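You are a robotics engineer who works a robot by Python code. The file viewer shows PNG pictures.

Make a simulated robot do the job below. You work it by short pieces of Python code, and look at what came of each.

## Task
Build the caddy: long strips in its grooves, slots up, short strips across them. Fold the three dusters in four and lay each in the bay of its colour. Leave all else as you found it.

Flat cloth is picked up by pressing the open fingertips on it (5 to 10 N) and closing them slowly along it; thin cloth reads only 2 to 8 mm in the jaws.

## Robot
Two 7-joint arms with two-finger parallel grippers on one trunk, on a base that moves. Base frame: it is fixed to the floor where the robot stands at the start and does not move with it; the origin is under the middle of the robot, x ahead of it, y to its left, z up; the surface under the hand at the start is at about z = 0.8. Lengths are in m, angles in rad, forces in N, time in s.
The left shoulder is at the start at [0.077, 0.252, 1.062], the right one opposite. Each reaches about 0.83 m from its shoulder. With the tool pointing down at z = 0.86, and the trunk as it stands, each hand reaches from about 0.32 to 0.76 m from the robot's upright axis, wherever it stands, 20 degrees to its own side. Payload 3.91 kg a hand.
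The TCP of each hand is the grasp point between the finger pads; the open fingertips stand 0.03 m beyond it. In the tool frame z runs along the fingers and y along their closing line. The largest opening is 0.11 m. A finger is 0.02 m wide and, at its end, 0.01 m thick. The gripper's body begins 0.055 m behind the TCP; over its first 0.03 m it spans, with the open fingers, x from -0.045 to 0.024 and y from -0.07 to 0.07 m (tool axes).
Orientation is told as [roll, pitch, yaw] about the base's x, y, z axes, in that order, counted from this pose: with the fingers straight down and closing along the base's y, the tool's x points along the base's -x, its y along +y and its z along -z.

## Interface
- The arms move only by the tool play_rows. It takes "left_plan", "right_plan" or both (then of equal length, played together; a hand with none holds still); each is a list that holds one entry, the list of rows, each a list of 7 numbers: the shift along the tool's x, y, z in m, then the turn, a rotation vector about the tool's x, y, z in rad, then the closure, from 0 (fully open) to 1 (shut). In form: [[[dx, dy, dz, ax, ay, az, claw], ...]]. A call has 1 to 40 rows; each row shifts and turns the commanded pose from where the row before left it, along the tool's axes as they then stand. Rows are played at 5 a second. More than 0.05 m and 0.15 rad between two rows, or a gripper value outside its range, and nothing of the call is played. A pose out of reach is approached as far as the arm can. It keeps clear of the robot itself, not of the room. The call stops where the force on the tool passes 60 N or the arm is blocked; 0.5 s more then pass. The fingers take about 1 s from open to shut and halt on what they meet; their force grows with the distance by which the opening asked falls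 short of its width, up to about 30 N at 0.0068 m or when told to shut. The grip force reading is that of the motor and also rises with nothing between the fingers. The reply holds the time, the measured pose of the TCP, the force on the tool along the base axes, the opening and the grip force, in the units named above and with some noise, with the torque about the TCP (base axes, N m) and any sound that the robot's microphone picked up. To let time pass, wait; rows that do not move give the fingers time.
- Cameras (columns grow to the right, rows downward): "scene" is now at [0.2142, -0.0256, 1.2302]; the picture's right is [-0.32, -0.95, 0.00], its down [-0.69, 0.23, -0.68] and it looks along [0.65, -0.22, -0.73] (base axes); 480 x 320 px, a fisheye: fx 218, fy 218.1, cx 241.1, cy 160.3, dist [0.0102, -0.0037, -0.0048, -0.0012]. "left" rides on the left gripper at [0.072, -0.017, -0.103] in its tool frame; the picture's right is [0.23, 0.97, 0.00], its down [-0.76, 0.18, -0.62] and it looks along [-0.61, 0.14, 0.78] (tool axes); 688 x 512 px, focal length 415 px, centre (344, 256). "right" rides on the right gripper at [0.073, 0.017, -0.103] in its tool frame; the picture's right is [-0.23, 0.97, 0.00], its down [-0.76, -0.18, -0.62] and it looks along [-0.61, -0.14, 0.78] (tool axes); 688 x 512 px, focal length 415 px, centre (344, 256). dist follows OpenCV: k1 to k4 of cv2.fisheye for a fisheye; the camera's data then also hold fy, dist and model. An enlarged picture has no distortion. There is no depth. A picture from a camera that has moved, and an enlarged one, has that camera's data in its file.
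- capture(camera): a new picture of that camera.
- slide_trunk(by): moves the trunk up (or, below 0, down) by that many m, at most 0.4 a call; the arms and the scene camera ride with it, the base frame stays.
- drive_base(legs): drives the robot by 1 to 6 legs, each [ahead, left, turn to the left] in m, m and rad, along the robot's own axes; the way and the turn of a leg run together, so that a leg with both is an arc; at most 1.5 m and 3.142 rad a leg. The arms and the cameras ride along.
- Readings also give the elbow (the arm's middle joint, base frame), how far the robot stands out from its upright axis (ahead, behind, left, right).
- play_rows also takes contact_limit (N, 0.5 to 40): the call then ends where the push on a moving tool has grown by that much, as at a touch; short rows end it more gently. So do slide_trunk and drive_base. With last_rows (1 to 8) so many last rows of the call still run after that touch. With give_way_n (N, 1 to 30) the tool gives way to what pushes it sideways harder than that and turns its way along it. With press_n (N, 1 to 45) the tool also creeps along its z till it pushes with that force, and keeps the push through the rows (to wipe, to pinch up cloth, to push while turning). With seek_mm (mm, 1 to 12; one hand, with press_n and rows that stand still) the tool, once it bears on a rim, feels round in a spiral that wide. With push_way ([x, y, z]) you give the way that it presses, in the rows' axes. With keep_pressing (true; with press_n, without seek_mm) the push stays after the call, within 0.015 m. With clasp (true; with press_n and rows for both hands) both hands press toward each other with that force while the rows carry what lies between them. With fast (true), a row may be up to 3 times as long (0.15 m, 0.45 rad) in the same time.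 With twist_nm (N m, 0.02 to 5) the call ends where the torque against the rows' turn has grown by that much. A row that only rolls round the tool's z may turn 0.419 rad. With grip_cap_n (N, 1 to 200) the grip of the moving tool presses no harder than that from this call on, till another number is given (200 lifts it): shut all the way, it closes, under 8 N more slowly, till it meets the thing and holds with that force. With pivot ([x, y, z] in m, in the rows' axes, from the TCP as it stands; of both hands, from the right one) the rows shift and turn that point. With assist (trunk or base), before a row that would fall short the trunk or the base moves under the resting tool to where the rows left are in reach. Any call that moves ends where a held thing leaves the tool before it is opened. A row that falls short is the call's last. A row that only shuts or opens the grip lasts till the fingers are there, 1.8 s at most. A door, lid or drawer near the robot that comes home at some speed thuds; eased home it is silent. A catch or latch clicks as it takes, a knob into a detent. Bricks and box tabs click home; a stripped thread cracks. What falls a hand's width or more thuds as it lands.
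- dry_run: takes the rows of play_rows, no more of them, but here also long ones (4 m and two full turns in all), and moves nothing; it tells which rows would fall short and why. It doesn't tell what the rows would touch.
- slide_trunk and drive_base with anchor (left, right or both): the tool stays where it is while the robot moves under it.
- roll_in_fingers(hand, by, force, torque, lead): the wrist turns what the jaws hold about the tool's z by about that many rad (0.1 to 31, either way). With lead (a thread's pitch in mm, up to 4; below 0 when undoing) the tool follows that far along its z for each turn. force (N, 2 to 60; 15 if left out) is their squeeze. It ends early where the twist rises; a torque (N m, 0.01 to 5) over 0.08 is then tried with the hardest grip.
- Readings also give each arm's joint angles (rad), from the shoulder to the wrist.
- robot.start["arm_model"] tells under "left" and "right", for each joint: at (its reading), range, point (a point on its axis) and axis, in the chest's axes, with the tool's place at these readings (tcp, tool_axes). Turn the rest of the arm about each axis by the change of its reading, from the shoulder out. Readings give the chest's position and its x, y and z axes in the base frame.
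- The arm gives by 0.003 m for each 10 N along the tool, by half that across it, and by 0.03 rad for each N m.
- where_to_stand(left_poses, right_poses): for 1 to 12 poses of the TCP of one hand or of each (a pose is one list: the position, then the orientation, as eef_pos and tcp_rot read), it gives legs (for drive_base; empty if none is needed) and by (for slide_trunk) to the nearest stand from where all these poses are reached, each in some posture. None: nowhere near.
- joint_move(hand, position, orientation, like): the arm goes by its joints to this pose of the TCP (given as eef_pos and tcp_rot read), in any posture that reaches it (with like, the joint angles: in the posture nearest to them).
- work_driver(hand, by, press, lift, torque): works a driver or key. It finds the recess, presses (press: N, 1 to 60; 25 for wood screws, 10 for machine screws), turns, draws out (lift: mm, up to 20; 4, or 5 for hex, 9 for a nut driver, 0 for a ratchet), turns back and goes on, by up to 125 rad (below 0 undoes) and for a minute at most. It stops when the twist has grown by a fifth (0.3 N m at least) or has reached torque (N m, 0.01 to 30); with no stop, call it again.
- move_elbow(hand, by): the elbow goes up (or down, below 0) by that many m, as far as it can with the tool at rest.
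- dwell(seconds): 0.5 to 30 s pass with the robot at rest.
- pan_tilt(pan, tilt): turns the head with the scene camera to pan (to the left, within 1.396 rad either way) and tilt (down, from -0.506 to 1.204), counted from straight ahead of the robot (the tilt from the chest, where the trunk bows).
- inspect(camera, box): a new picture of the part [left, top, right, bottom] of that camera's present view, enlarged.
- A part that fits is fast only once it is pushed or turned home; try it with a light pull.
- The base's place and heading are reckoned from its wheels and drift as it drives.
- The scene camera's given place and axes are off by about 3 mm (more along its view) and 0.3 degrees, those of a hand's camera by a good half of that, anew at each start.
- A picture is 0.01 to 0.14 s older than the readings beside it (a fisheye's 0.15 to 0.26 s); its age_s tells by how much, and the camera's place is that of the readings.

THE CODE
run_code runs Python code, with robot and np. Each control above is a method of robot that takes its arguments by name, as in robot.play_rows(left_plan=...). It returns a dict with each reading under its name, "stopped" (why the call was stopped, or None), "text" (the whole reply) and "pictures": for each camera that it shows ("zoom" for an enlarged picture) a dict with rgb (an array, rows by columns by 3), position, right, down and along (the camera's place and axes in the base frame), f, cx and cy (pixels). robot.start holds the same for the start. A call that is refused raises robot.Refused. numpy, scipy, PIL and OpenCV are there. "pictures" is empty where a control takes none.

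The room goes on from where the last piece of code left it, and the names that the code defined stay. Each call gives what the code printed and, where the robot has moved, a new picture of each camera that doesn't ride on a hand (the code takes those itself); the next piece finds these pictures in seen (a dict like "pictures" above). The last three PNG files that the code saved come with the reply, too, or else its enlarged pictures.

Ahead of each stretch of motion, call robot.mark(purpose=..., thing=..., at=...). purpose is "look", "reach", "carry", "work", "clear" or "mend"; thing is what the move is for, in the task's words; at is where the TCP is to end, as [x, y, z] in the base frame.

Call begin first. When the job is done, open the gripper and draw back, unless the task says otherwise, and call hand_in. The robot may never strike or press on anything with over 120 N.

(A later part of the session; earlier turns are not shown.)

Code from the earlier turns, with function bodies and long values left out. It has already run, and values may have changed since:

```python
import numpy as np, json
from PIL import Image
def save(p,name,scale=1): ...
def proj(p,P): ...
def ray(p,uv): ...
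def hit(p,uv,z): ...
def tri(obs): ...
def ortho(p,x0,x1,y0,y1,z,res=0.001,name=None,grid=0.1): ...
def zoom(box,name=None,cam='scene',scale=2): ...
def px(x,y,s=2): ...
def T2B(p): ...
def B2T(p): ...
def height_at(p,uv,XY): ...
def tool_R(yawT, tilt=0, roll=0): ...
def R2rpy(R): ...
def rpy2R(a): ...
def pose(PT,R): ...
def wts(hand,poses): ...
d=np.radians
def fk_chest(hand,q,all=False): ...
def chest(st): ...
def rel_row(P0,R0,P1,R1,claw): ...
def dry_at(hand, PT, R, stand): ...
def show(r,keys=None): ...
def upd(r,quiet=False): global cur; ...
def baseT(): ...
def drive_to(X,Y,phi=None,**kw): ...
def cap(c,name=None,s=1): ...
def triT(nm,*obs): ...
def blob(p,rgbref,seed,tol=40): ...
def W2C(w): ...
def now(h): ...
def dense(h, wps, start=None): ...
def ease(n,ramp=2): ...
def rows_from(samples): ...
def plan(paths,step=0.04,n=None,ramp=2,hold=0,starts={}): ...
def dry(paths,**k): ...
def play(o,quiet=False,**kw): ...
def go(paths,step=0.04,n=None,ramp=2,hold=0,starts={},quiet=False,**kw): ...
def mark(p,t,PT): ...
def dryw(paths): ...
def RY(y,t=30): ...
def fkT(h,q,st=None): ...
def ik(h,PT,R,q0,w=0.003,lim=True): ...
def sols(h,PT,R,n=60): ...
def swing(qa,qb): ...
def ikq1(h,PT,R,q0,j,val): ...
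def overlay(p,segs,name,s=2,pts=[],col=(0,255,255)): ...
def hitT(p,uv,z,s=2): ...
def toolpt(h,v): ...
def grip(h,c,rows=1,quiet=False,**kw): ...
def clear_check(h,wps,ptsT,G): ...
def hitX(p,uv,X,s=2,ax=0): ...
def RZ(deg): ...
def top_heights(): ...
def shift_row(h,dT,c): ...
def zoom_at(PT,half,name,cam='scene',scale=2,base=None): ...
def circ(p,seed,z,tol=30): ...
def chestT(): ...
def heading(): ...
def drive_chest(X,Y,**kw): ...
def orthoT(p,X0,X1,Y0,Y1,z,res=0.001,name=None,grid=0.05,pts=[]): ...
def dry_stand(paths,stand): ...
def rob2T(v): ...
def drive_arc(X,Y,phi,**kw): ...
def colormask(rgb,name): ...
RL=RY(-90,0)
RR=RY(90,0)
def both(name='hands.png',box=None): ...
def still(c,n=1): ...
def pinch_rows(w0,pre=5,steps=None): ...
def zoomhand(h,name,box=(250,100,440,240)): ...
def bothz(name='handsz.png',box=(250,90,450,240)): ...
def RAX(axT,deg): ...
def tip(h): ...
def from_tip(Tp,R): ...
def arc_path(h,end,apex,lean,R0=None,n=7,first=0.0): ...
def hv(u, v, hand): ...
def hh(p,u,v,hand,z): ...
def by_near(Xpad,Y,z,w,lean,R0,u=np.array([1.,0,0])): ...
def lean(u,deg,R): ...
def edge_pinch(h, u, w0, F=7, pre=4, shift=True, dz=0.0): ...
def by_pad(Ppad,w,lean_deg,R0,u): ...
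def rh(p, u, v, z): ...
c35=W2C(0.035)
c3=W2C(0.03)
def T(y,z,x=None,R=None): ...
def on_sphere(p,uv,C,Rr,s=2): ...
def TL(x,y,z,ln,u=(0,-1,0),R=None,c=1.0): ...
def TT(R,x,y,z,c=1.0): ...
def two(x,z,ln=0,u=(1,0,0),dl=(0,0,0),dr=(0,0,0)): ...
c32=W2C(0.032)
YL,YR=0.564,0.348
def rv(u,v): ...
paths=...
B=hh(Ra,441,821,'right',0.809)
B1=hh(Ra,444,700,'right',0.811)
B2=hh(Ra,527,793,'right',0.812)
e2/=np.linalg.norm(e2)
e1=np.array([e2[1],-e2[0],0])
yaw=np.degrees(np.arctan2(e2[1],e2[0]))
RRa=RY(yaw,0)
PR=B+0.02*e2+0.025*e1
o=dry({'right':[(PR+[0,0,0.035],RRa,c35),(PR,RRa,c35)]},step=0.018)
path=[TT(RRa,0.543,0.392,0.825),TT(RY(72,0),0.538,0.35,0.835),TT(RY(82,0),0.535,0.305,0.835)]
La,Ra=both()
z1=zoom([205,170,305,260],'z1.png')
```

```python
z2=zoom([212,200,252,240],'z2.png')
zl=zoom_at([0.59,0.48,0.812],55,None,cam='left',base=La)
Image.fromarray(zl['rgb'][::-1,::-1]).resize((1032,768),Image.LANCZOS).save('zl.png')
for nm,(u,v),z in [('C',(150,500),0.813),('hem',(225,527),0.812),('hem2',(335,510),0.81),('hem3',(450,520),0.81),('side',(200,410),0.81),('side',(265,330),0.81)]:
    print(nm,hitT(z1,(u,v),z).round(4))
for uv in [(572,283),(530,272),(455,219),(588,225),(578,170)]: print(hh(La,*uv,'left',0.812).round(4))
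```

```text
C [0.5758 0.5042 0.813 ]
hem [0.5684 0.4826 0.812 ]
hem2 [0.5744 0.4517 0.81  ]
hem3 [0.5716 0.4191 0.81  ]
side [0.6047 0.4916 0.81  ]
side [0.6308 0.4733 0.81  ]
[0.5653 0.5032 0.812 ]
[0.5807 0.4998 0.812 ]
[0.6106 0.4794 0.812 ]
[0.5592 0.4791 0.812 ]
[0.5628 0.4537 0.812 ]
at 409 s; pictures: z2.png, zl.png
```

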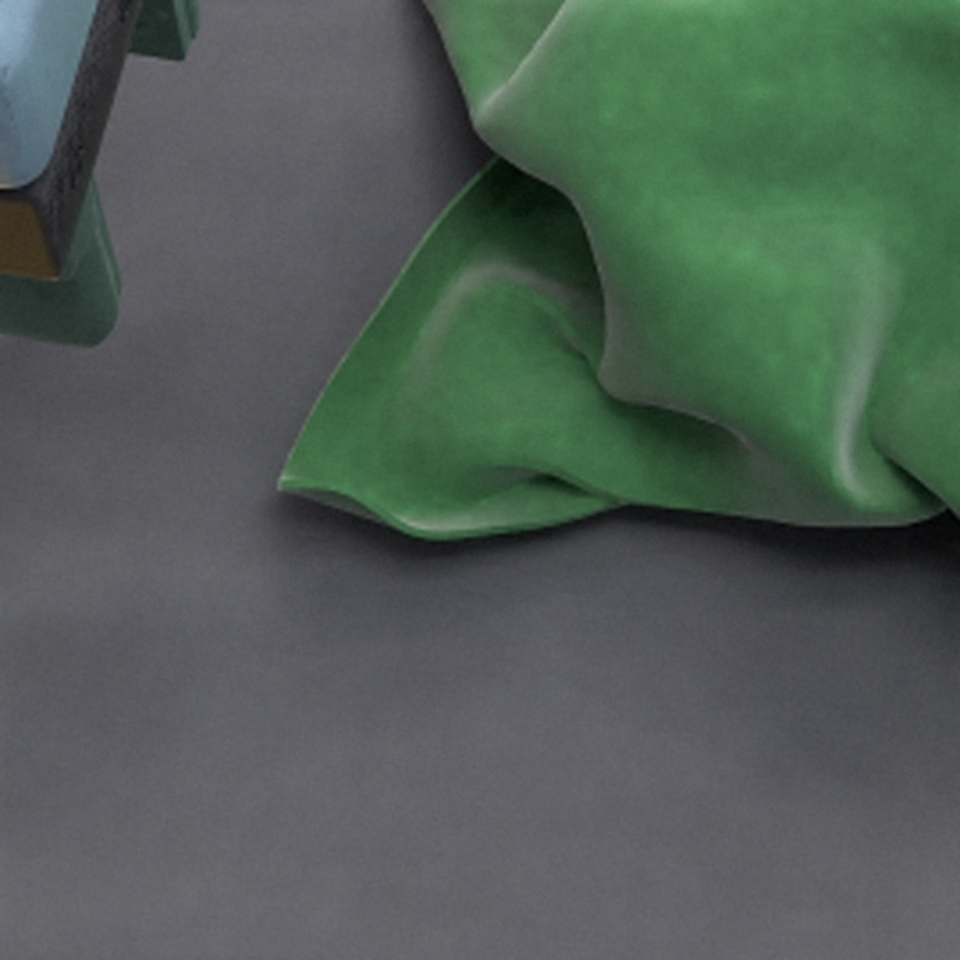

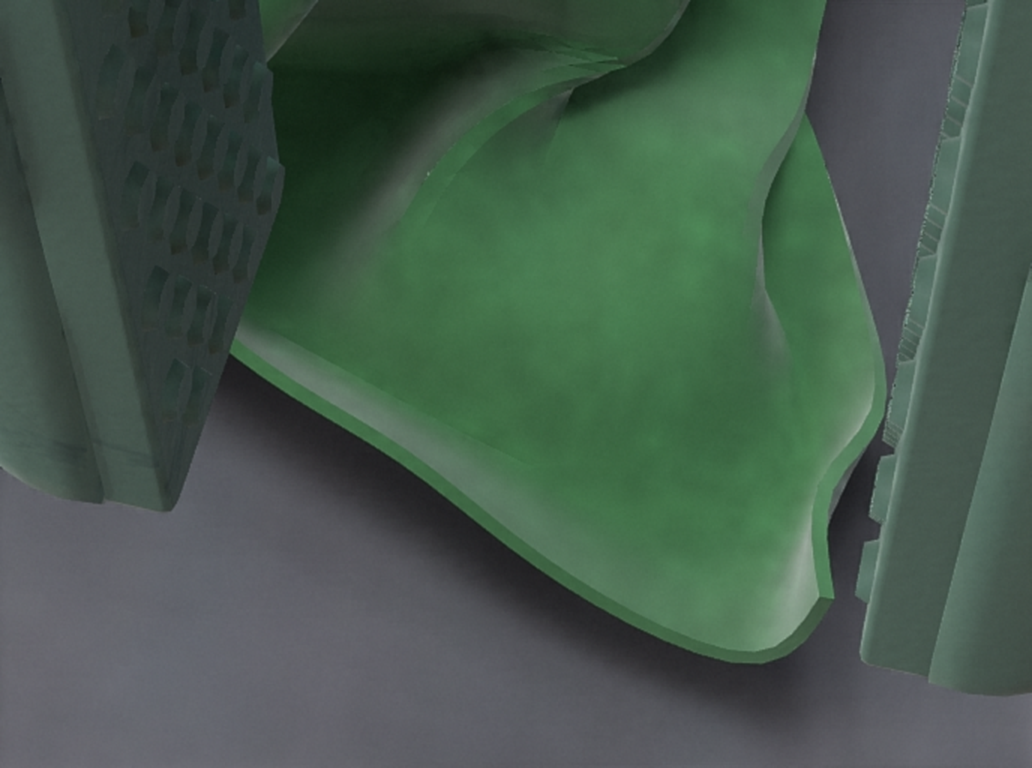

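```python
RLa=RY(-100,0); e1=np.array([np.cos(d(10)),-np.sin(d(10)),0])
Pp,Rp,cp=by_pad([0.5545,0.4835,0.8135],0.034,-1.5,RLa,e1)
o=dry({'left':[(Pp+[0,0.004,0.035],Rp,cp),(Pp,Rp,cp)]},step=0.018)
mark('reach','green duster',Pp)
play(o,quiet=True)
r=play({'left':edge_pinch('left',e1,0.034,dz=-0.002)+still(1.0,1)},press_n=7)
La,Ra=both()
```

```text
rows 7
every row is in reach
t 413.6 stopped None
left T [0.5842 0.4783 0.8377] rpy [0.027, -0.005, -2.557] F [-1.3, 3.2, 5.7] Tq [0.03, 0.05, 0.02] w 0.0027 g 29.7 q [1.691, 0.34, -1.656, 1.874, 1.218, -1.473, -0.183] elb [0.547 0.785 1.064]
right T [0.5349 0.3044 0.8636] rpy [-0.007, 0.005, 0.612] F [-0.1, -0.2, 0.3] Tq [0.02, -0.01, -0.03] w 0.0027 g 30.1 q [1.742, 0.717, -1.686, 2.251, 1.239, -1.482, 0.138] elb [0.503 0.001 1.092]
base T [0.1825 0.4487] phi 0.36 chest [0.4784, 0.1463, 1.1711] trunk [-0.424, 0.09] out [0.46, 0.28, 0.39, 0.51]
   left_mean force : [-1.63, 3.66, 6.77]
   right_mean force : [-0.22, -0.14, 0.11]
   left joints allow a turn about the tool's z of : [2.793, -3.491]
at 414 s; pictures: scene, hands.png
```

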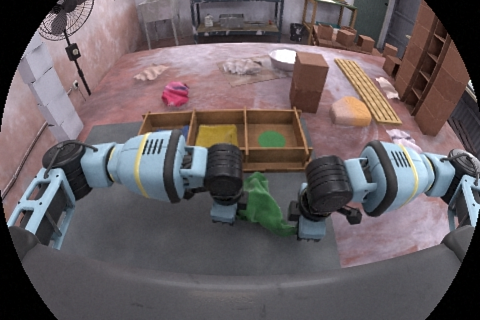

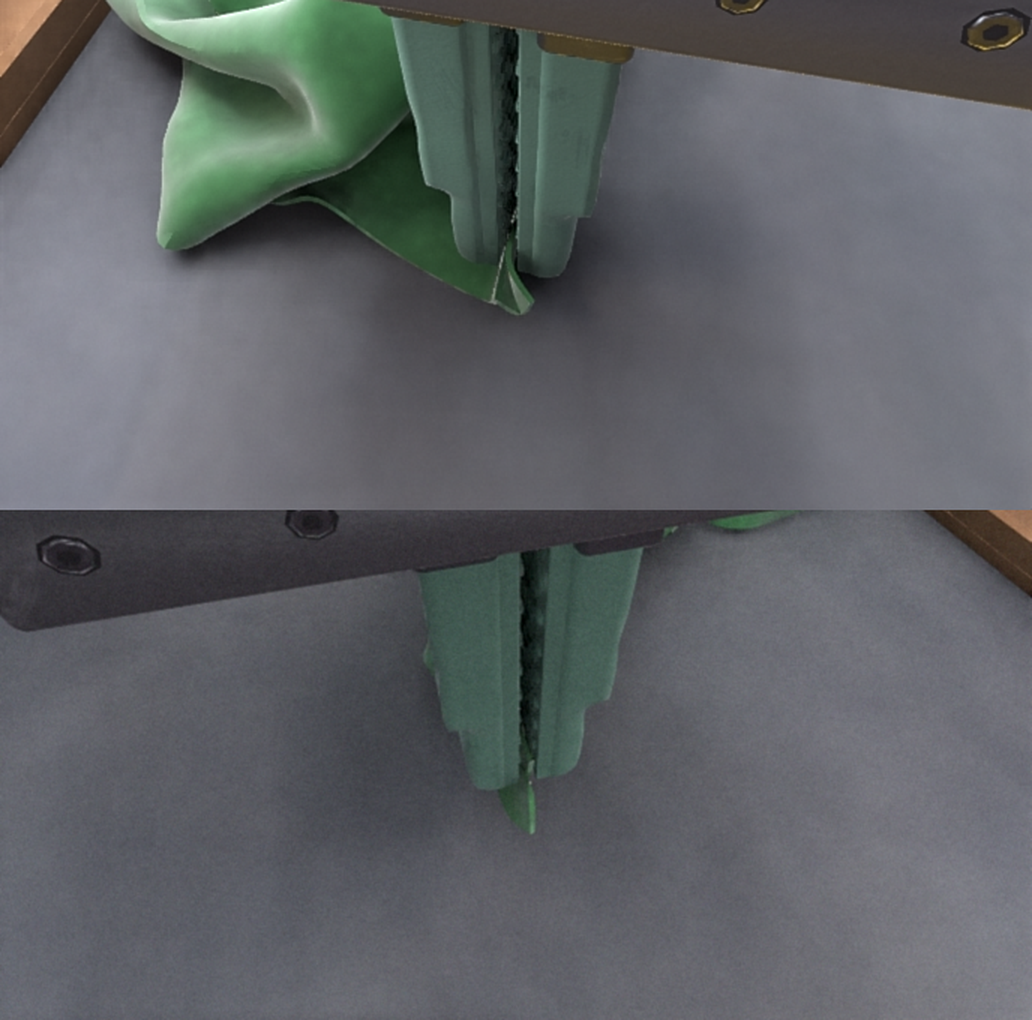

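```python
paths={'left':[TT(Rp,0.582,0.48,0.83),TT(RY(-96,0),0.555,0.505,0.88),TT(RY(-92,0),0.515,0.535,0.98),TT(RL,0.485,0.555,1.08)],
       'right':[TT(RY(84,0),0.533,0.305,0.845),TT(RY(87,0),0.525,0.315,0.89),TT(RR,0.505,0.333,0.98),TT(RR,0.485,0.347,1.08)]}
o=dry(paths,step=0.02)
mark('work','green duster',paths['right'][-1][0])
play(o)
La,Ra=both()
z1=zoom([140,150,340,300],'z1.png')
```

```text
rows 16
every row is in reach
t 417.2 stopped None
left T [0.4849 0.5548 1.1077] rpy [0.004, 0.002, -2.389] F [0.4, 0.1, 0.3] Tq [-0.02, 0.05, -0.06] w 0.0027 g 30.2 q [2.178, 0.552, -1.258, 2.307, 1.969, -1.761, 0.237] elb [0.529 0.852 1.229]
right T [0.4862 0.3478 1.1096] rpy [0.009, 0.0, 0.756] F [-0.3, -0.3, -0.1] Tq [0.04, -0.04, -0.04] w 0.0027 g 30.0 q [2.215, 0.55, -1.292, 2.292, 1.99, -1.73, 0.237] elb [0.531 0.049 1.239]
base T [0.1825 0.4487] phi 0.36 chest [0.4784, 0.1461, 1.1719] trunk [-0.424, 0.09] out [0.42, 0.28, 0.47, 0.47]
   left joints allow a turn about the tool's z of : [3.316, -3.142]
   right joints allow a turn about the tool's z of : [3.142, -3.316]
at 419 s; pictures: scene, hands.png, z1.png
```

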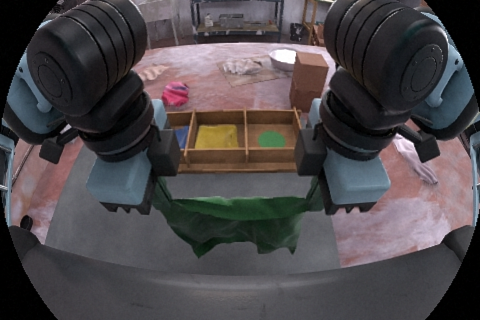

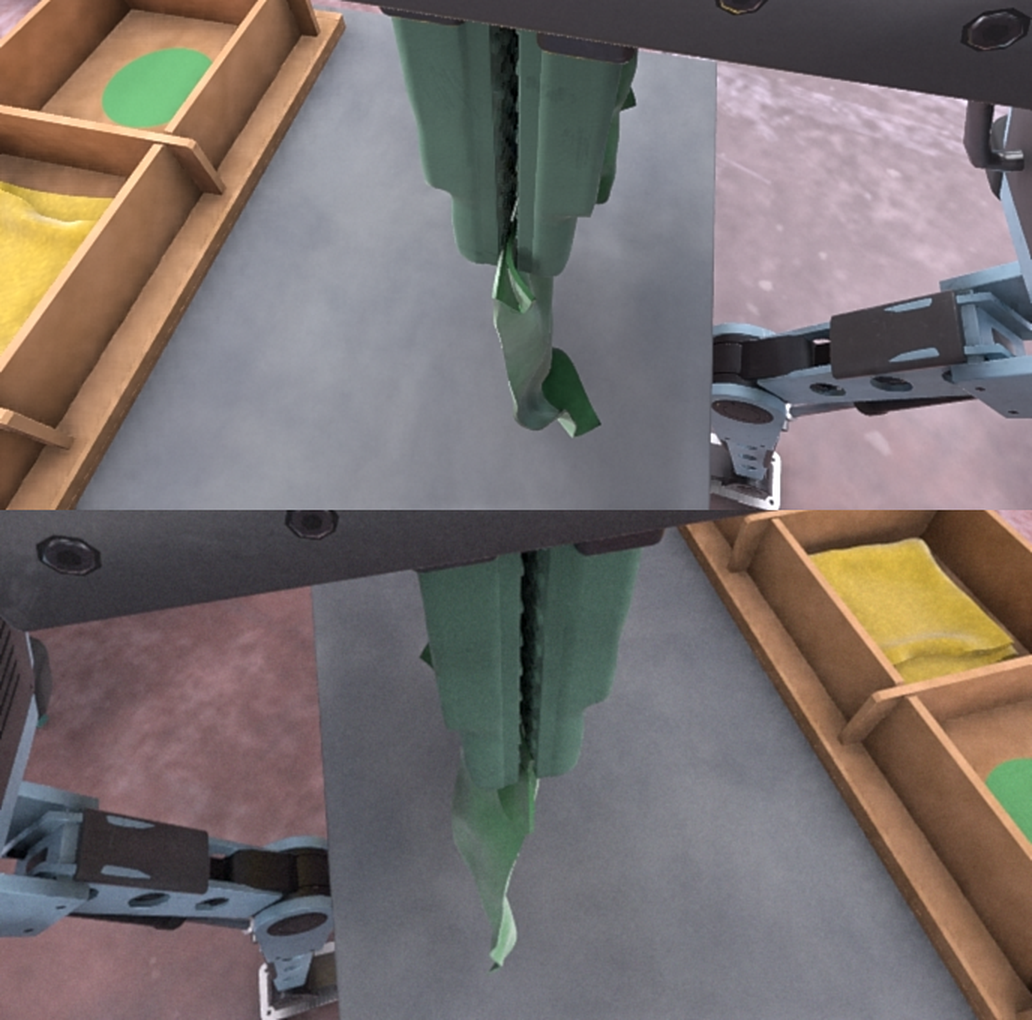

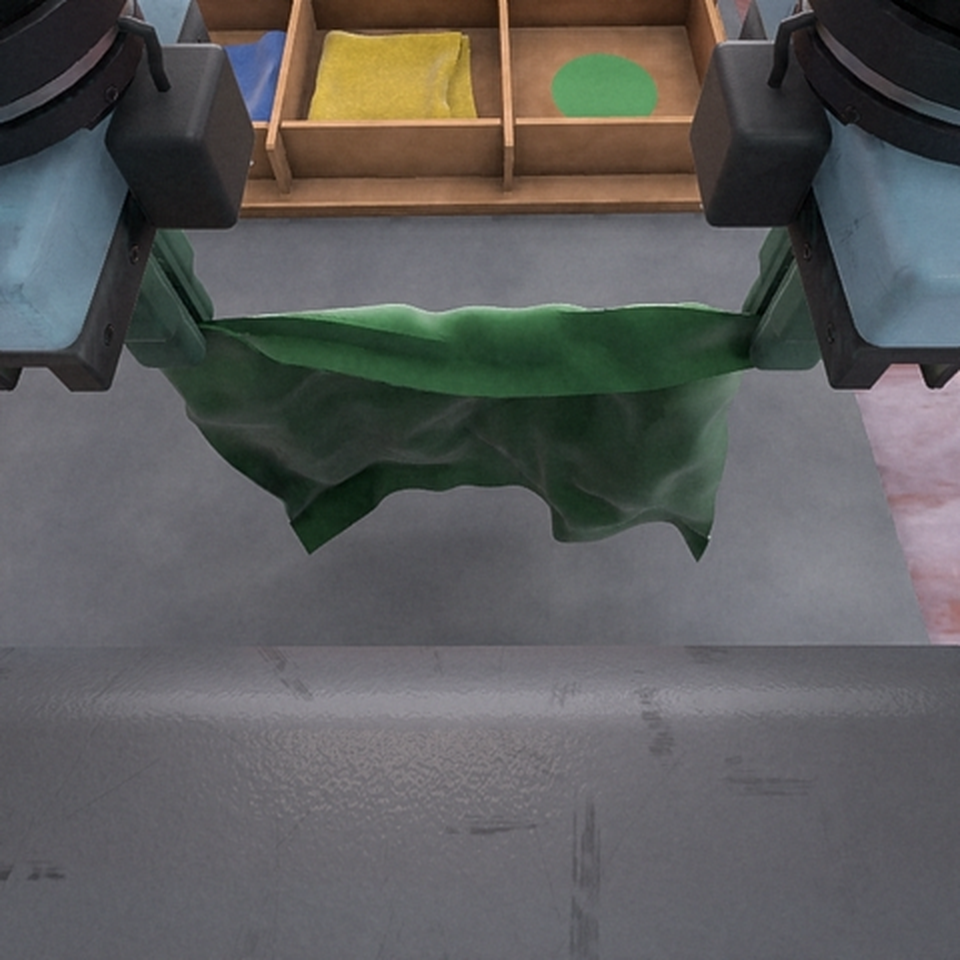

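```python
def two(x,z,ln=0,u=(1,0,0),dy=0.0,dl=(0,0,0),dr=(0,0,0)):
    out={}
    for h,Y,R,dd in (('left',YL+dy,RL,dl),('right',YR-dy,RR,dr)):
        Rr=lean(np.array(u,float),ln,R); out[h]=(from_tip(np.array([x,Y,z])+dd,Rr),Rr,1.0)
    return out
YL,YR=0.562,0.341
pts=[(0.472,1.064),(0.468,1.047),(0.505,1.035),(0.545,1.024),(0.585,1.008),(0.63,0.986),(0.672,0.957),(0.70,0.922)]
paths={h:[two(*p)[h] for p in pts] for h in ('left','right')}
o=dry(paths,step=0.017)
mark('work','green duster',paths['right'][-1][0])
play(o)
La,Ra=both()
z1=zoom([170,140,310,275],'z1.png')
```

```text
rows 21
every row is in reach
t 424.1 stopped None
left T [0.7006 0.5618 0.9515] rpy [-0.002, -0.004, -2.386] F [-1.4, -1.6, -0.2] Tq [-0.05, 0.1, -0.05] w 0.0027 g 29.6 q [1.888, 0.482, -1.485, 1.635, 1.482, -1.611, -0.428] elb [0.546 0.829 1.131]
right T [0.7009 0.3417 0.953 ] rpy [0.0, 0.0, 0.763] F [1.4, 1.4, 0.0] Tq [0.07, -0.1, -0.04] w 0.0027 g 30.0 q [1.932, 0.478, -1.541, 1.637, 1.515, -1.574, -0.414] elb [0.551 0.071 1.143]
base T [0.1825 0.4487] phi 0.36 chest [0.4789, 0.1458, 1.1699] trunk [-0.424, 0.09] out [0.58, 0.28, 0.45, 0.44]
   left joints allow a turn about the tool's z of : [2.443, -3.491]
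   right joints allow a turn about the tool's z of : [3.316, -2.443]
at 424 s; pictures: scene, hands.png, z1.png
```

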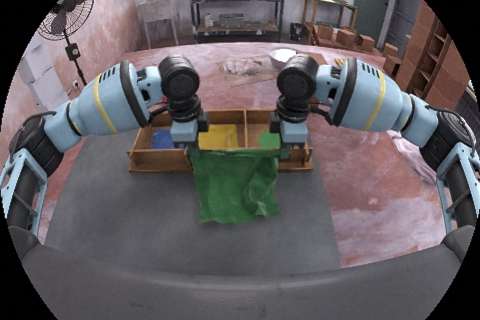

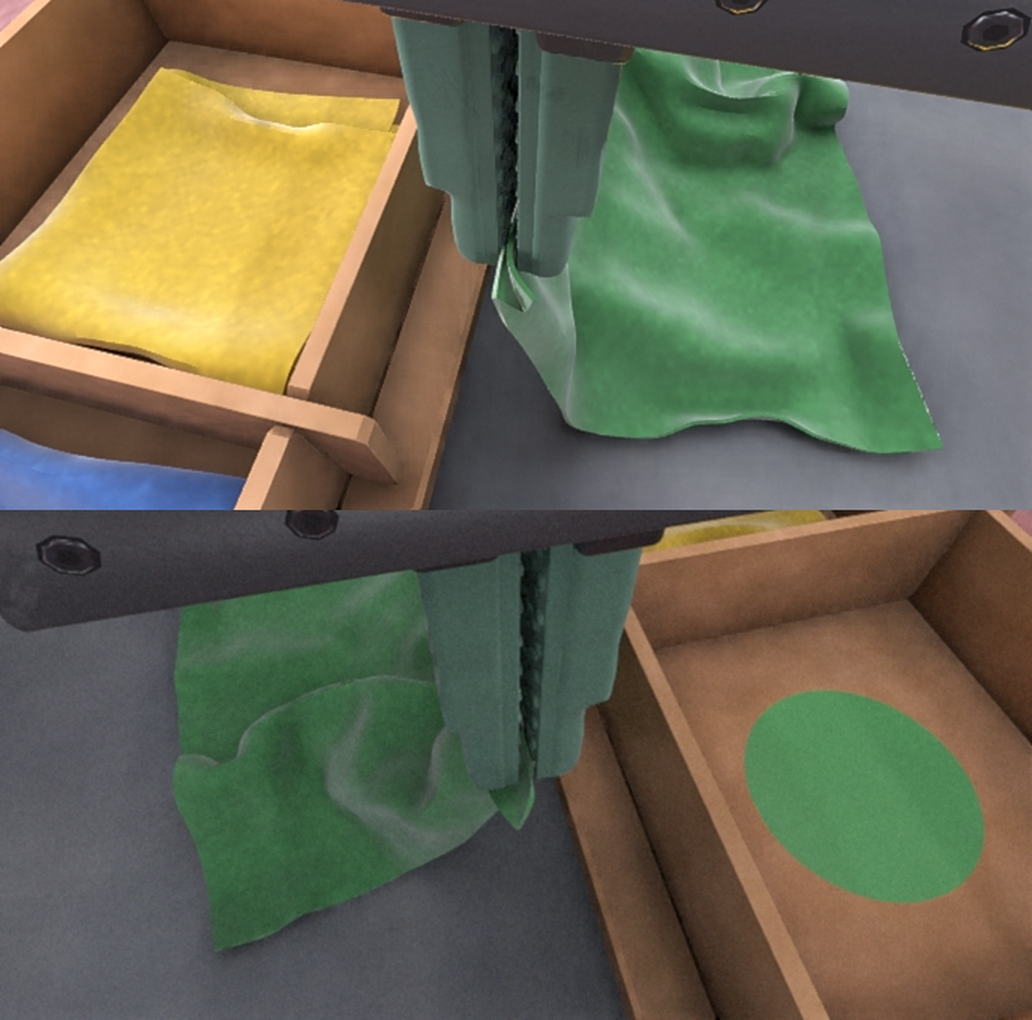

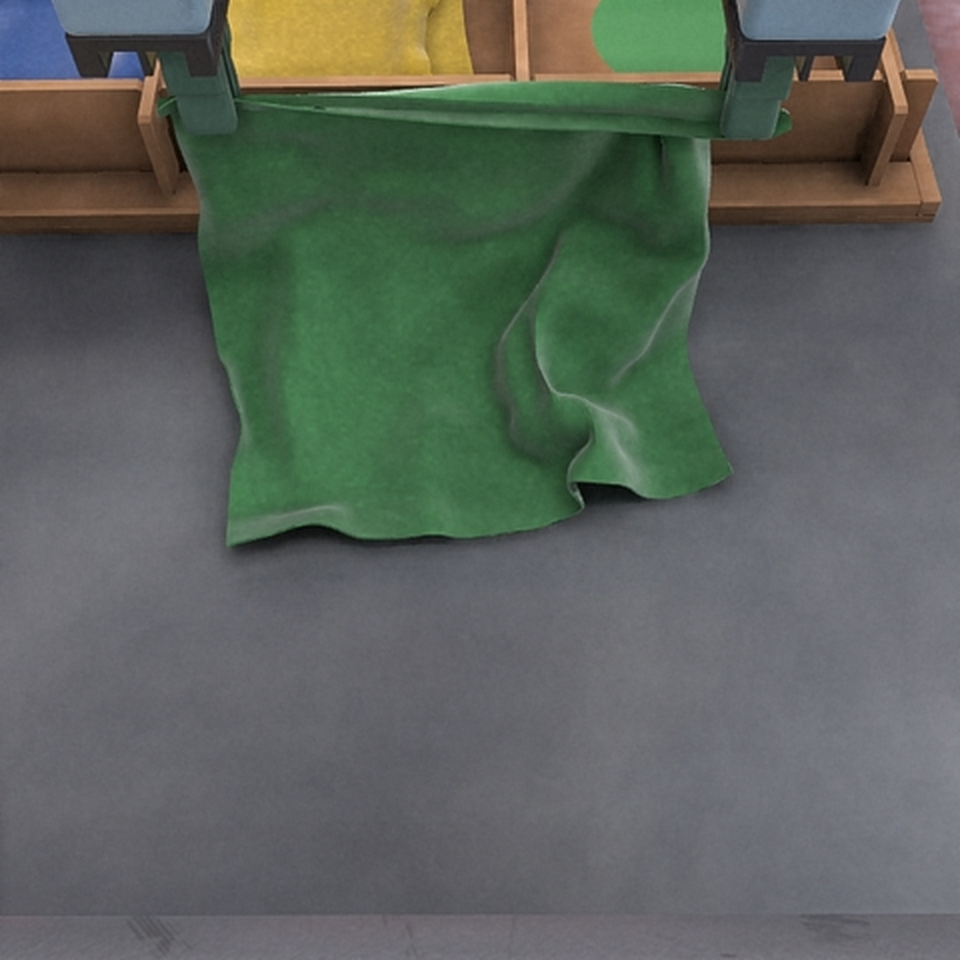

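```python
YL,YR=0.562,0.3415
pts=[(0.66,0.925,0),(0.60,0.915,3),(0.54,0.892,9),(0.48,0.862,15),(0.44,0.842,20),(0.447,0.819,20)]
paths={h:[two(*p)[h] for p in pts] for h in ('left','right')}
o=dry(paths,step=0.018)
```

```text
rows 19
every row is in reach
at 424 s; pictures: scene
```

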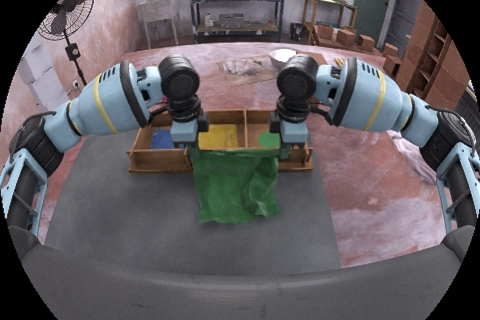

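```python
mark('mend','green duster',paths['right'][-1][0])
play(o)
La,Ra=both()
z1=zoom([170,160,310,285],'z1.png')
```

```text
t 428.4 stopped None
left T [0.4573 0.5613 0.8464] rpy [-0.346, 0.002, -2.381] F [-1.1, -1.1, -0.2] Tq [-0.07, 0.07, 0.01] w 0.0026 g 30.2 q [1.618, 0.613, -1.651, 2.206, 1.492, -1.508, 0.026] elb [0.508 0.868 1.053]
right T [0.4575 0.3419 0.8459] rpy [0.344, 0.004, 0.752] F [1.5, 0.6, -1.6] Tq [0.15, 0.01, -0.05] w 0.0027 g 30.2 q [1.648, 0.597, -1.686, 2.203, 1.499, -1.478, 0.049] elb [0.516 0.035 1.06 ]
base T [0.1825 0.4487] phi 0.36 chest [0.4787, 0.1459, 1.1702] trunk [-0.424, 0.09] out [0.42, 0.28, 0.48, 0.48]
   left joints allow a turn about the tool's z of : [2.967, -2.967]
   right joints allow a turn about the tool's z of : [2.967, -2.967]
at 428 s; pictures: scene, hands.png, z1.png
```

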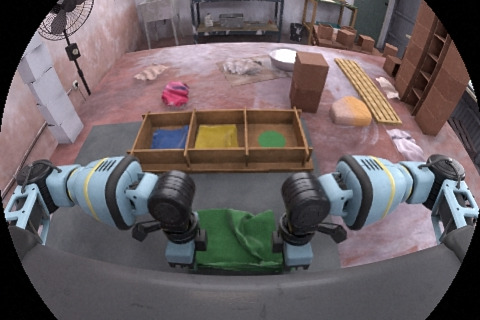

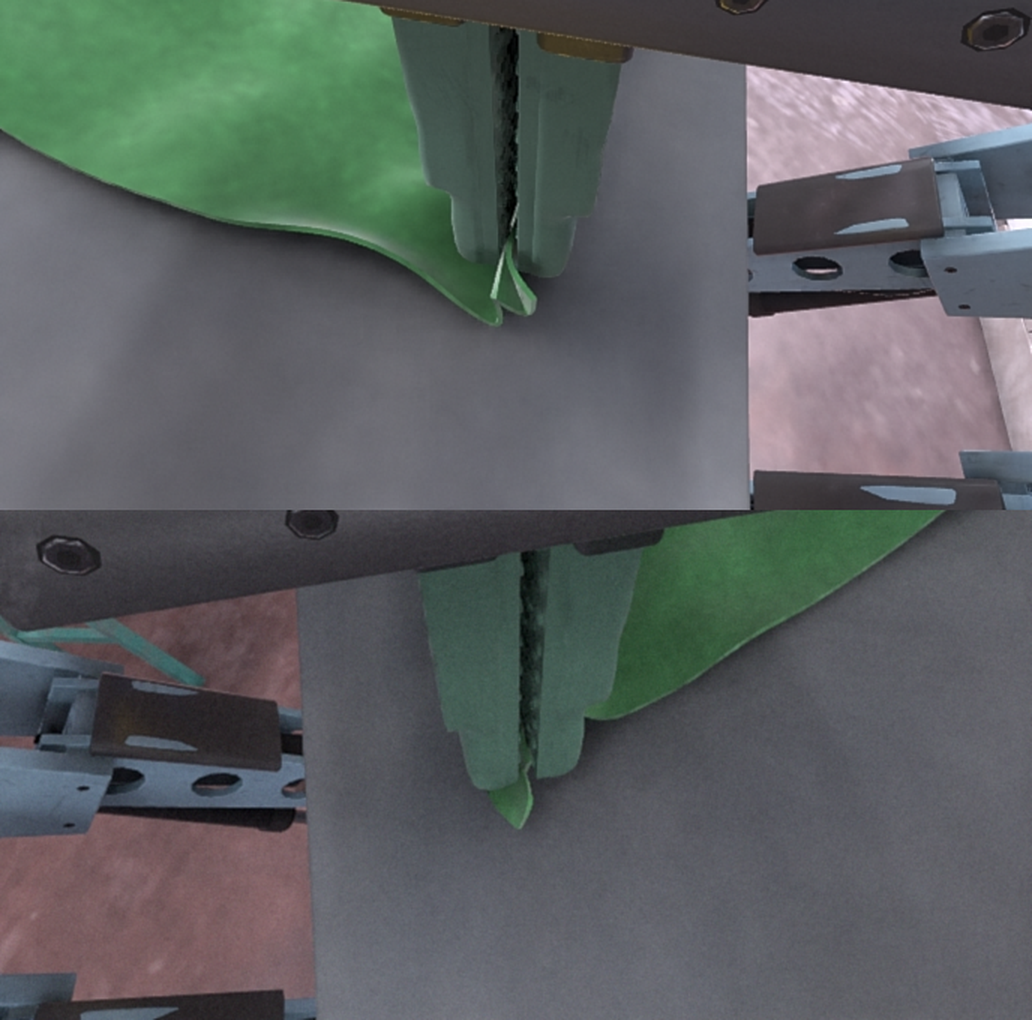

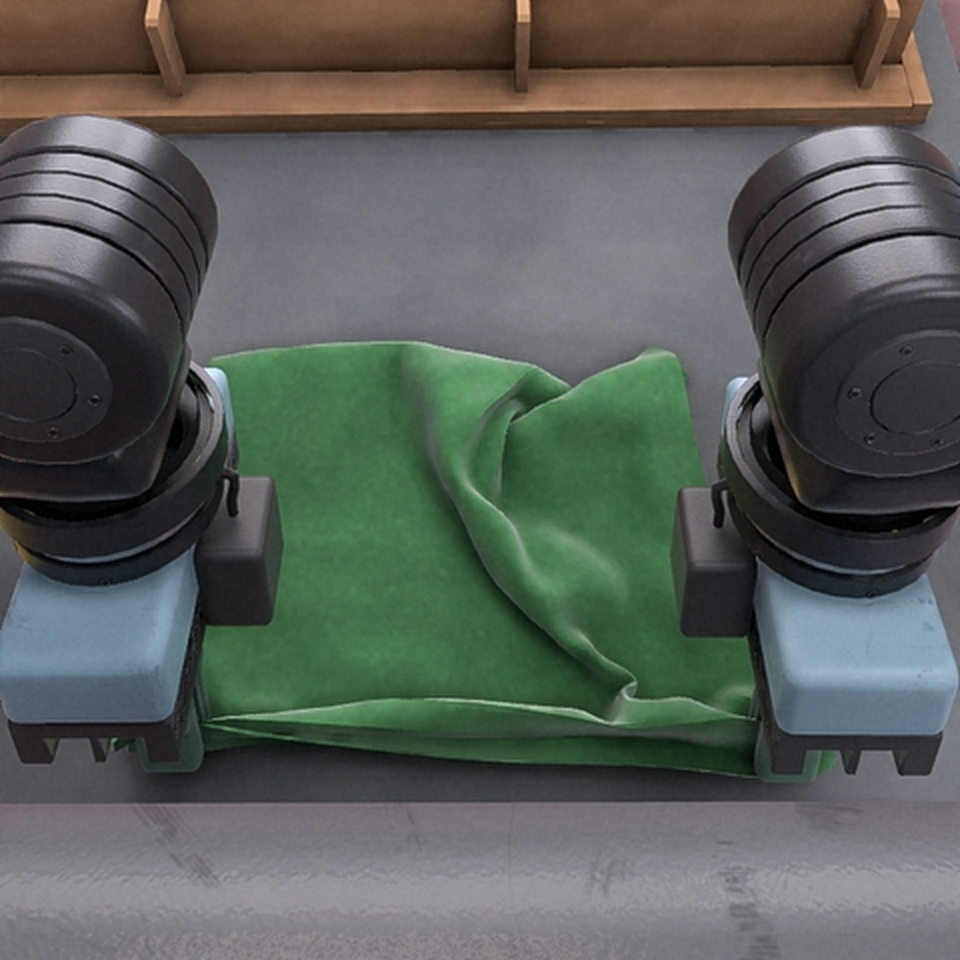

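```python
mark('reach','green duster',[0.535,0.36,0.925])
rows={h:[shift_row(h,[-0.006,0,0],W2C(0.016)),shift_row(h,[-0.009,0,0.002],c3),shift_row(h,[-0.004,0,0.006],c3)] for h in ('left','right')}
play(rows,quiet=True)
Pl,Rl=now('left'); Pr,Rr=now('right')
paths={'left':[(Pl+[0.004,0,0.035],Rl,c35),([0.53,0.565,0.92],RL,c35)],'right':[(Pr+[0.004,0,0.035],Rr,c35),([0.53,0.345,0.92],RR,c35)]}
o=dry(paths,step=0.03); play(o)
La,Ra=both()
z1=zoom([170,160,310,285],'z1.png')
```

```text
rows 7
every row is in reach
t 431.3 stopped None
left T [0.531  0.5647 0.9195] rpy [-0.005, 0.002, -2.389] F [0.4, 0.1, 0.2] Tq [0.0, 0.07, -0.01] w 0.0346 g 0.1 q [1.805, 0.628, -1.567, 2.264, 1.393, -1.587, 0.054] elb [0.52  0.873 1.11 ]
right T [0.5301 0.3455 0.9205] rpy [0.002, 0.0, 0.76] F [-0.3, -0.3, -0.2] Tq [0.03, -0.03, 0.0] w 0.0337 g 0.0 q [1.834, 0.592, -1.595, 2.255, 1.4, -1.567, 0.096] elb [0.532 0.037 1.117]
base T [0.1825 0.4487] phi 0.36 chest [0.4786, 0.1461, 1.1717] trunk [-0.424, 0.09] out [0.42, 0.28, 0.48, 0.47]
   left joints allow a turn about the tool's z of : [2.967, -2.967]
   right joints allow a turn about the tool's z of : [2.967, -3.142]
at 431 s; pictures: scene, hands.png, z1.png
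```

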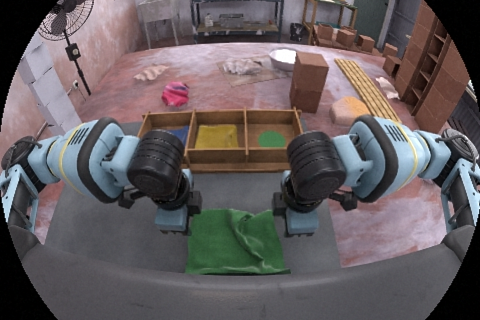

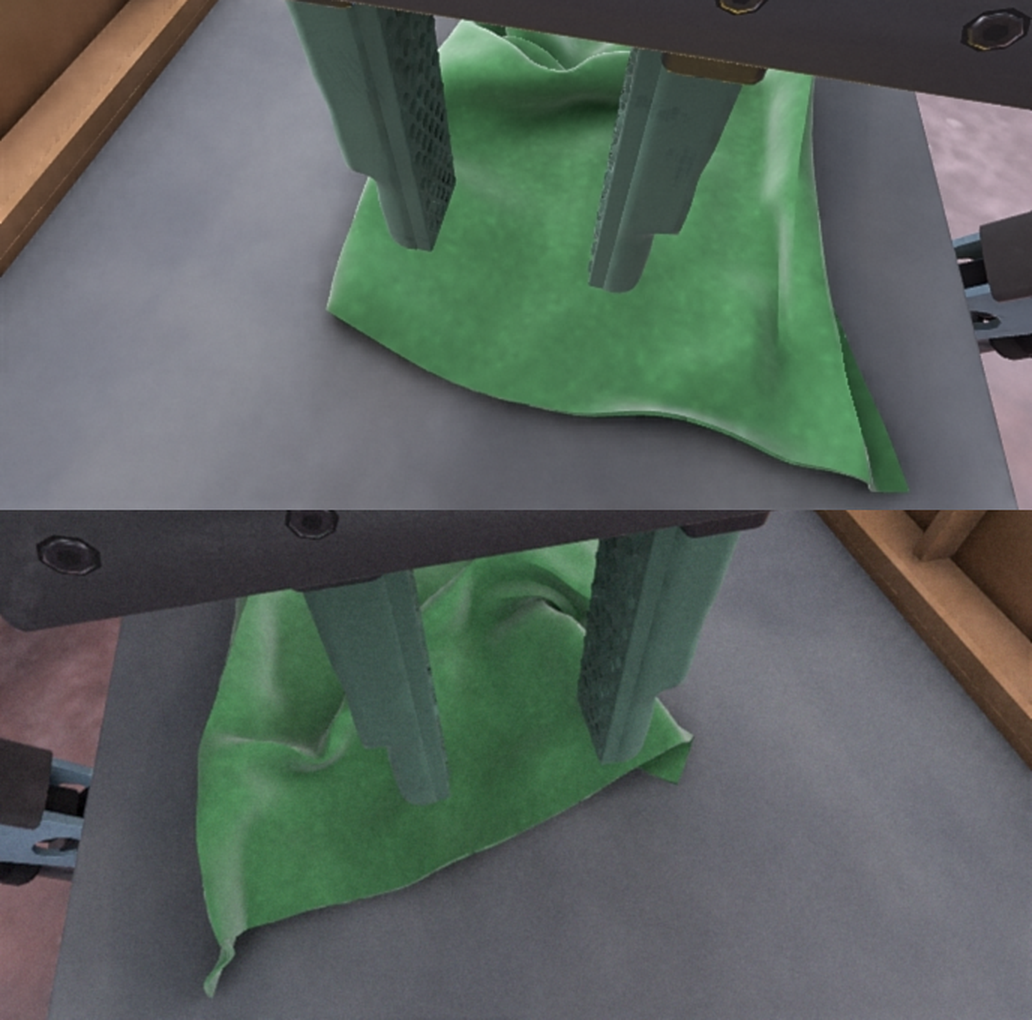

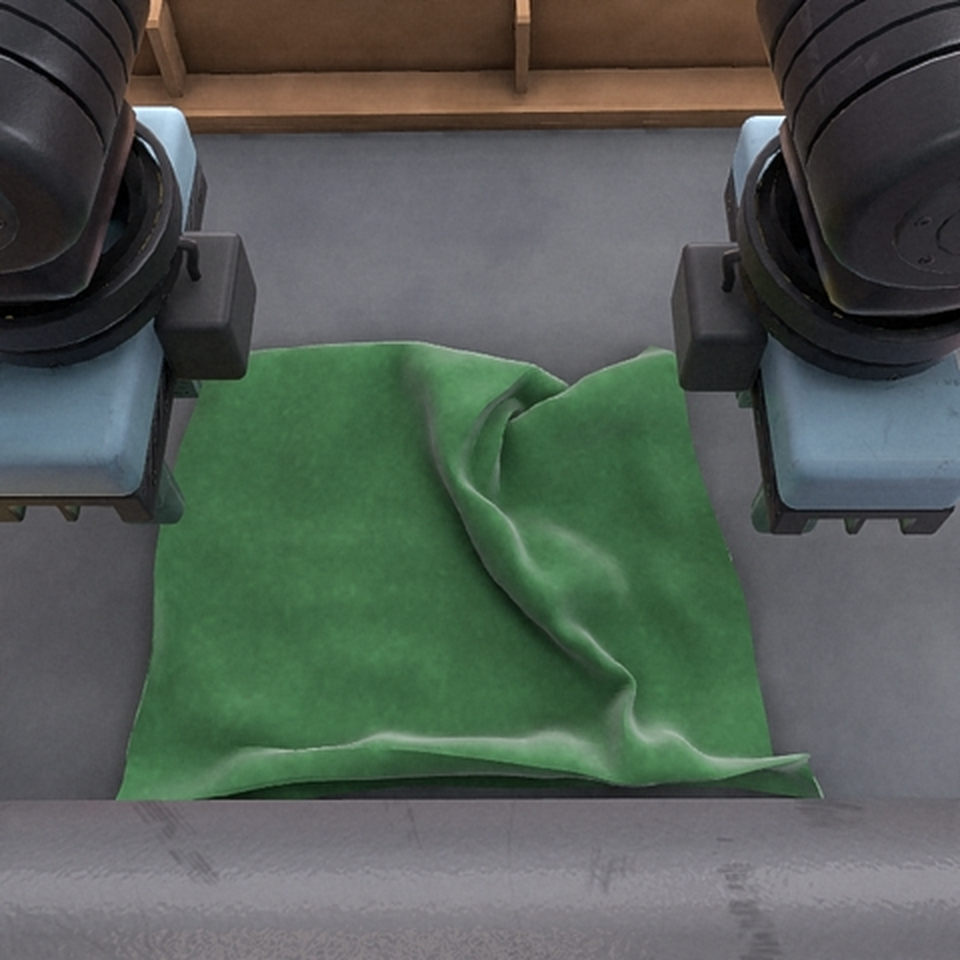

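```python
def poly(p,hand,L):
    Q=np.array([hh(p,u,v,hand,z) for u,v,z in L]); s=np.r_[0,np.cumsum(np.linalg.norm(np.diff(Q,axis=0),axis=1))]
    for q,t in zip(Q,s): print(hand,q.round(4),round(t,4))
    return Q,s
QL,sL=poly(La,'left',[(908,491,0.809),(872,489,0.814),(790,462,0.810),(690,418,0.814),(580,415,0.810),(480,392,0.811),(400,352,0.812),(328,308,0.817)])
QR,sR=poly(Ra,'right',[(210,996,0.812),(232,950,0.818),(240,930,0.81),(320,908,0.809),(400,887,0.809),(480,850,0.81),(580,798,0.812),(640,768,0.816),(691,740,0.82)])
print(hh(Ra,680,783,'right',0.809))
zr=zoom_at([0.44,0.345,0.812],55,None,cam='right',base=Ra); Image.fromarray(zr['rgb'][::-1,::-1]).resize((1032,768),Image.LANCZOS).save('zr.png')
zr2=zoom_at([0.595,0.385,0.812],45,None,cam='right',base=Ra); Image.fromarray(zr2['rgb'][::-1,::-1]).resize((1032,768),Image.LANCZOS).save('zr2.png')
zl=zoom_at([0.425,0.57,0.812],55,None,cam='left',base=La); Image.fromarray(zl['rgb'][::-1,::-1]).resize((1032,768),Image.LANCZOS).save('zl.png')
```

```text
left [0.4056 0.5808 0.809 ] 0.0
left [0.4184 0.5839 0.814 ] 0.0141
left [0.4402 0.5809 0.81  ] 0.0365
left [0.4717 0.5762 0.814 ] 0.0686
left [0.5053 0.5821 0.81  ] 0.1029
left [0.5382 0.5827 0.811 ] 0.1358
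left [0.5676 0.5766 0.812 ] 0.1659
left [0.5954 0.5693 0.817 ] 0.1951
right [0.4309 0.3251 0.812 ] 0.0
right [0.4388 0.3348 0.818 ] 0.0139
right [0.4381 0.3426 0.81  ] 0.0251
right [0.463  0.3439 0.809 ] 0.05
right [0.4893 0.3446 0.809 ] 0.0763
right [0.5176 0.3504 0.81  ] 0.1052
right [0.5562 0.3599 0.812 ] 0.145
right [0.58   0.3644 0.816 ] 0.1696
right [0.6009 0.3691 0.82  ] 0.1914
[0.5946 0.3583 0.809 ]
at 431 s; pictures: zr.png, zr2.png, zl.png
```

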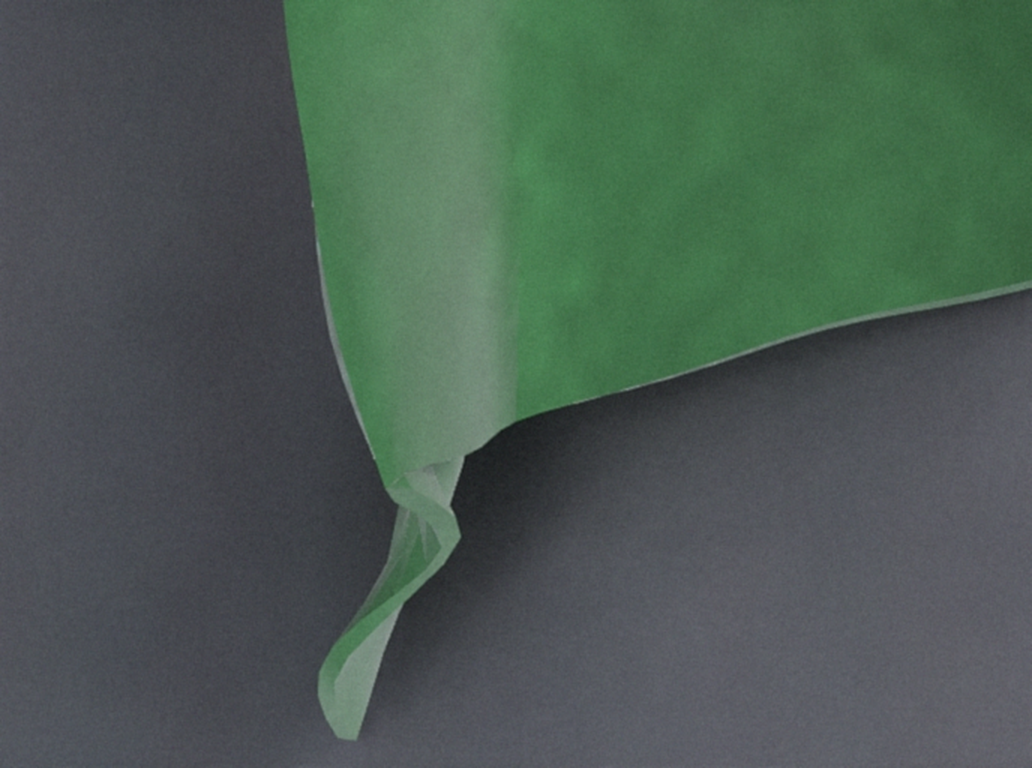

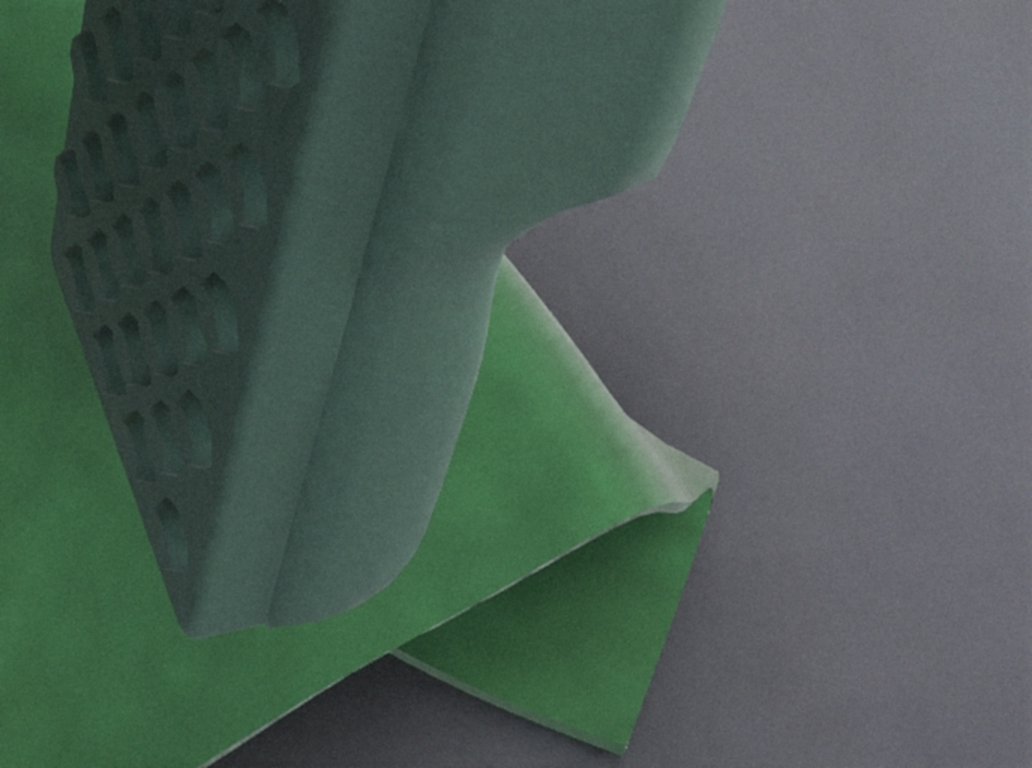

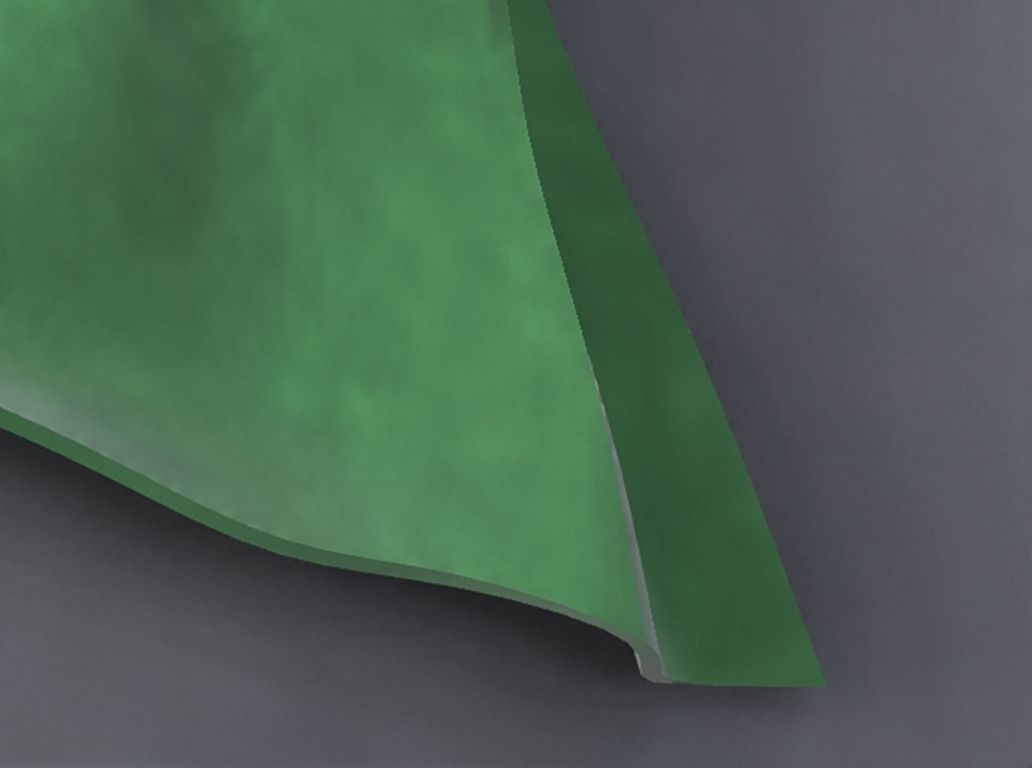

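```python
triT('fold R',(Ra,hv(691,740,'right')),(z1,px(672,352)))
triT('ridge R',(Ra,hv(226,948,'right')),(z1,px(805,757)))
triT('fold L',(La,hv(328,308,'left')),(z1,px(213,360)))
```

```text
fold R [0.6032 0.3703 0.8179] [array([-2.1,  1. ]), array([0.1, 1.5])]
ridge R [0.444  0.3354 0.8291] [array([-7.4,  8.9]), array([5. , 4.6])]
fold L [0.5977 0.5689 0.8174] [array([4., 2.]), array([-0.5,  2.7])]
at 431 s; pictures: none, as the robot has not moved
```

```python
RRa=RY(101,0)
PL=np.array([0.524,0.5655,0.846]); PR=np.array([0.508,0.3665,0.846])
mark('reach','green duster',PR)
go({'left':[(PL+[0,0,0.025],RL,c35),(PL,RL,c35)],'right':[(PR+[0,0,0.025],RRa,c35),(PR,RRa,c35)]},step=0.02,quiet=True)
r=play({h:[shift_row(h,[0,0,-0.003],c35)]+pinch_rows(0.035,4) for h in ('left','right')},press_n=7)
La,Ra=both()
z1=zoom([170,160,310,285],'z1.png')
```

```text
t 438.7 stopped None
left T [0.5238 0.565  0.8383] rpy [0.002, 0.0, -2.385] F [1.3, 0.4, 7.0] Tq [-0.01, 0.07, -0.02] w 0.0022 g 30.1 q [1.649, 0.621, -1.681, 2.204, 1.161, -1.491, 0.04] elb [0.509 0.871 1.064]
right T [0.5066 0.3668 0.839 ] rpy [-0.002, 0.002, 0.947] F [-3.6, 1.2, 6.4] Tq [0.05, 0.11, -0.02] w 0.0022 g 28.5 q [1.702, 0.504, -1.754, 2.204, 1.175, -1.47, -0.012] elb [0.534 0.063 1.071]
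base T [0.1825 0.4487] phi 0.36 chest [0.4778, 0.1468, 1.1722] trunk [-0.424, 0.09] out [0.42, 0.28, 0.49, 0.45]
   left_mean force : [0.68, 0.58, 6.57]
   right_mean force : [-2.13, 0.31, 6.72]
   left joints allow a turn about the tool's z of : [3.142, -3.316]
   right joints allow a turn about the tool's z of : [3.316, -3.142]
at 439 s; pictures: scene, hands.png, z1.png
```

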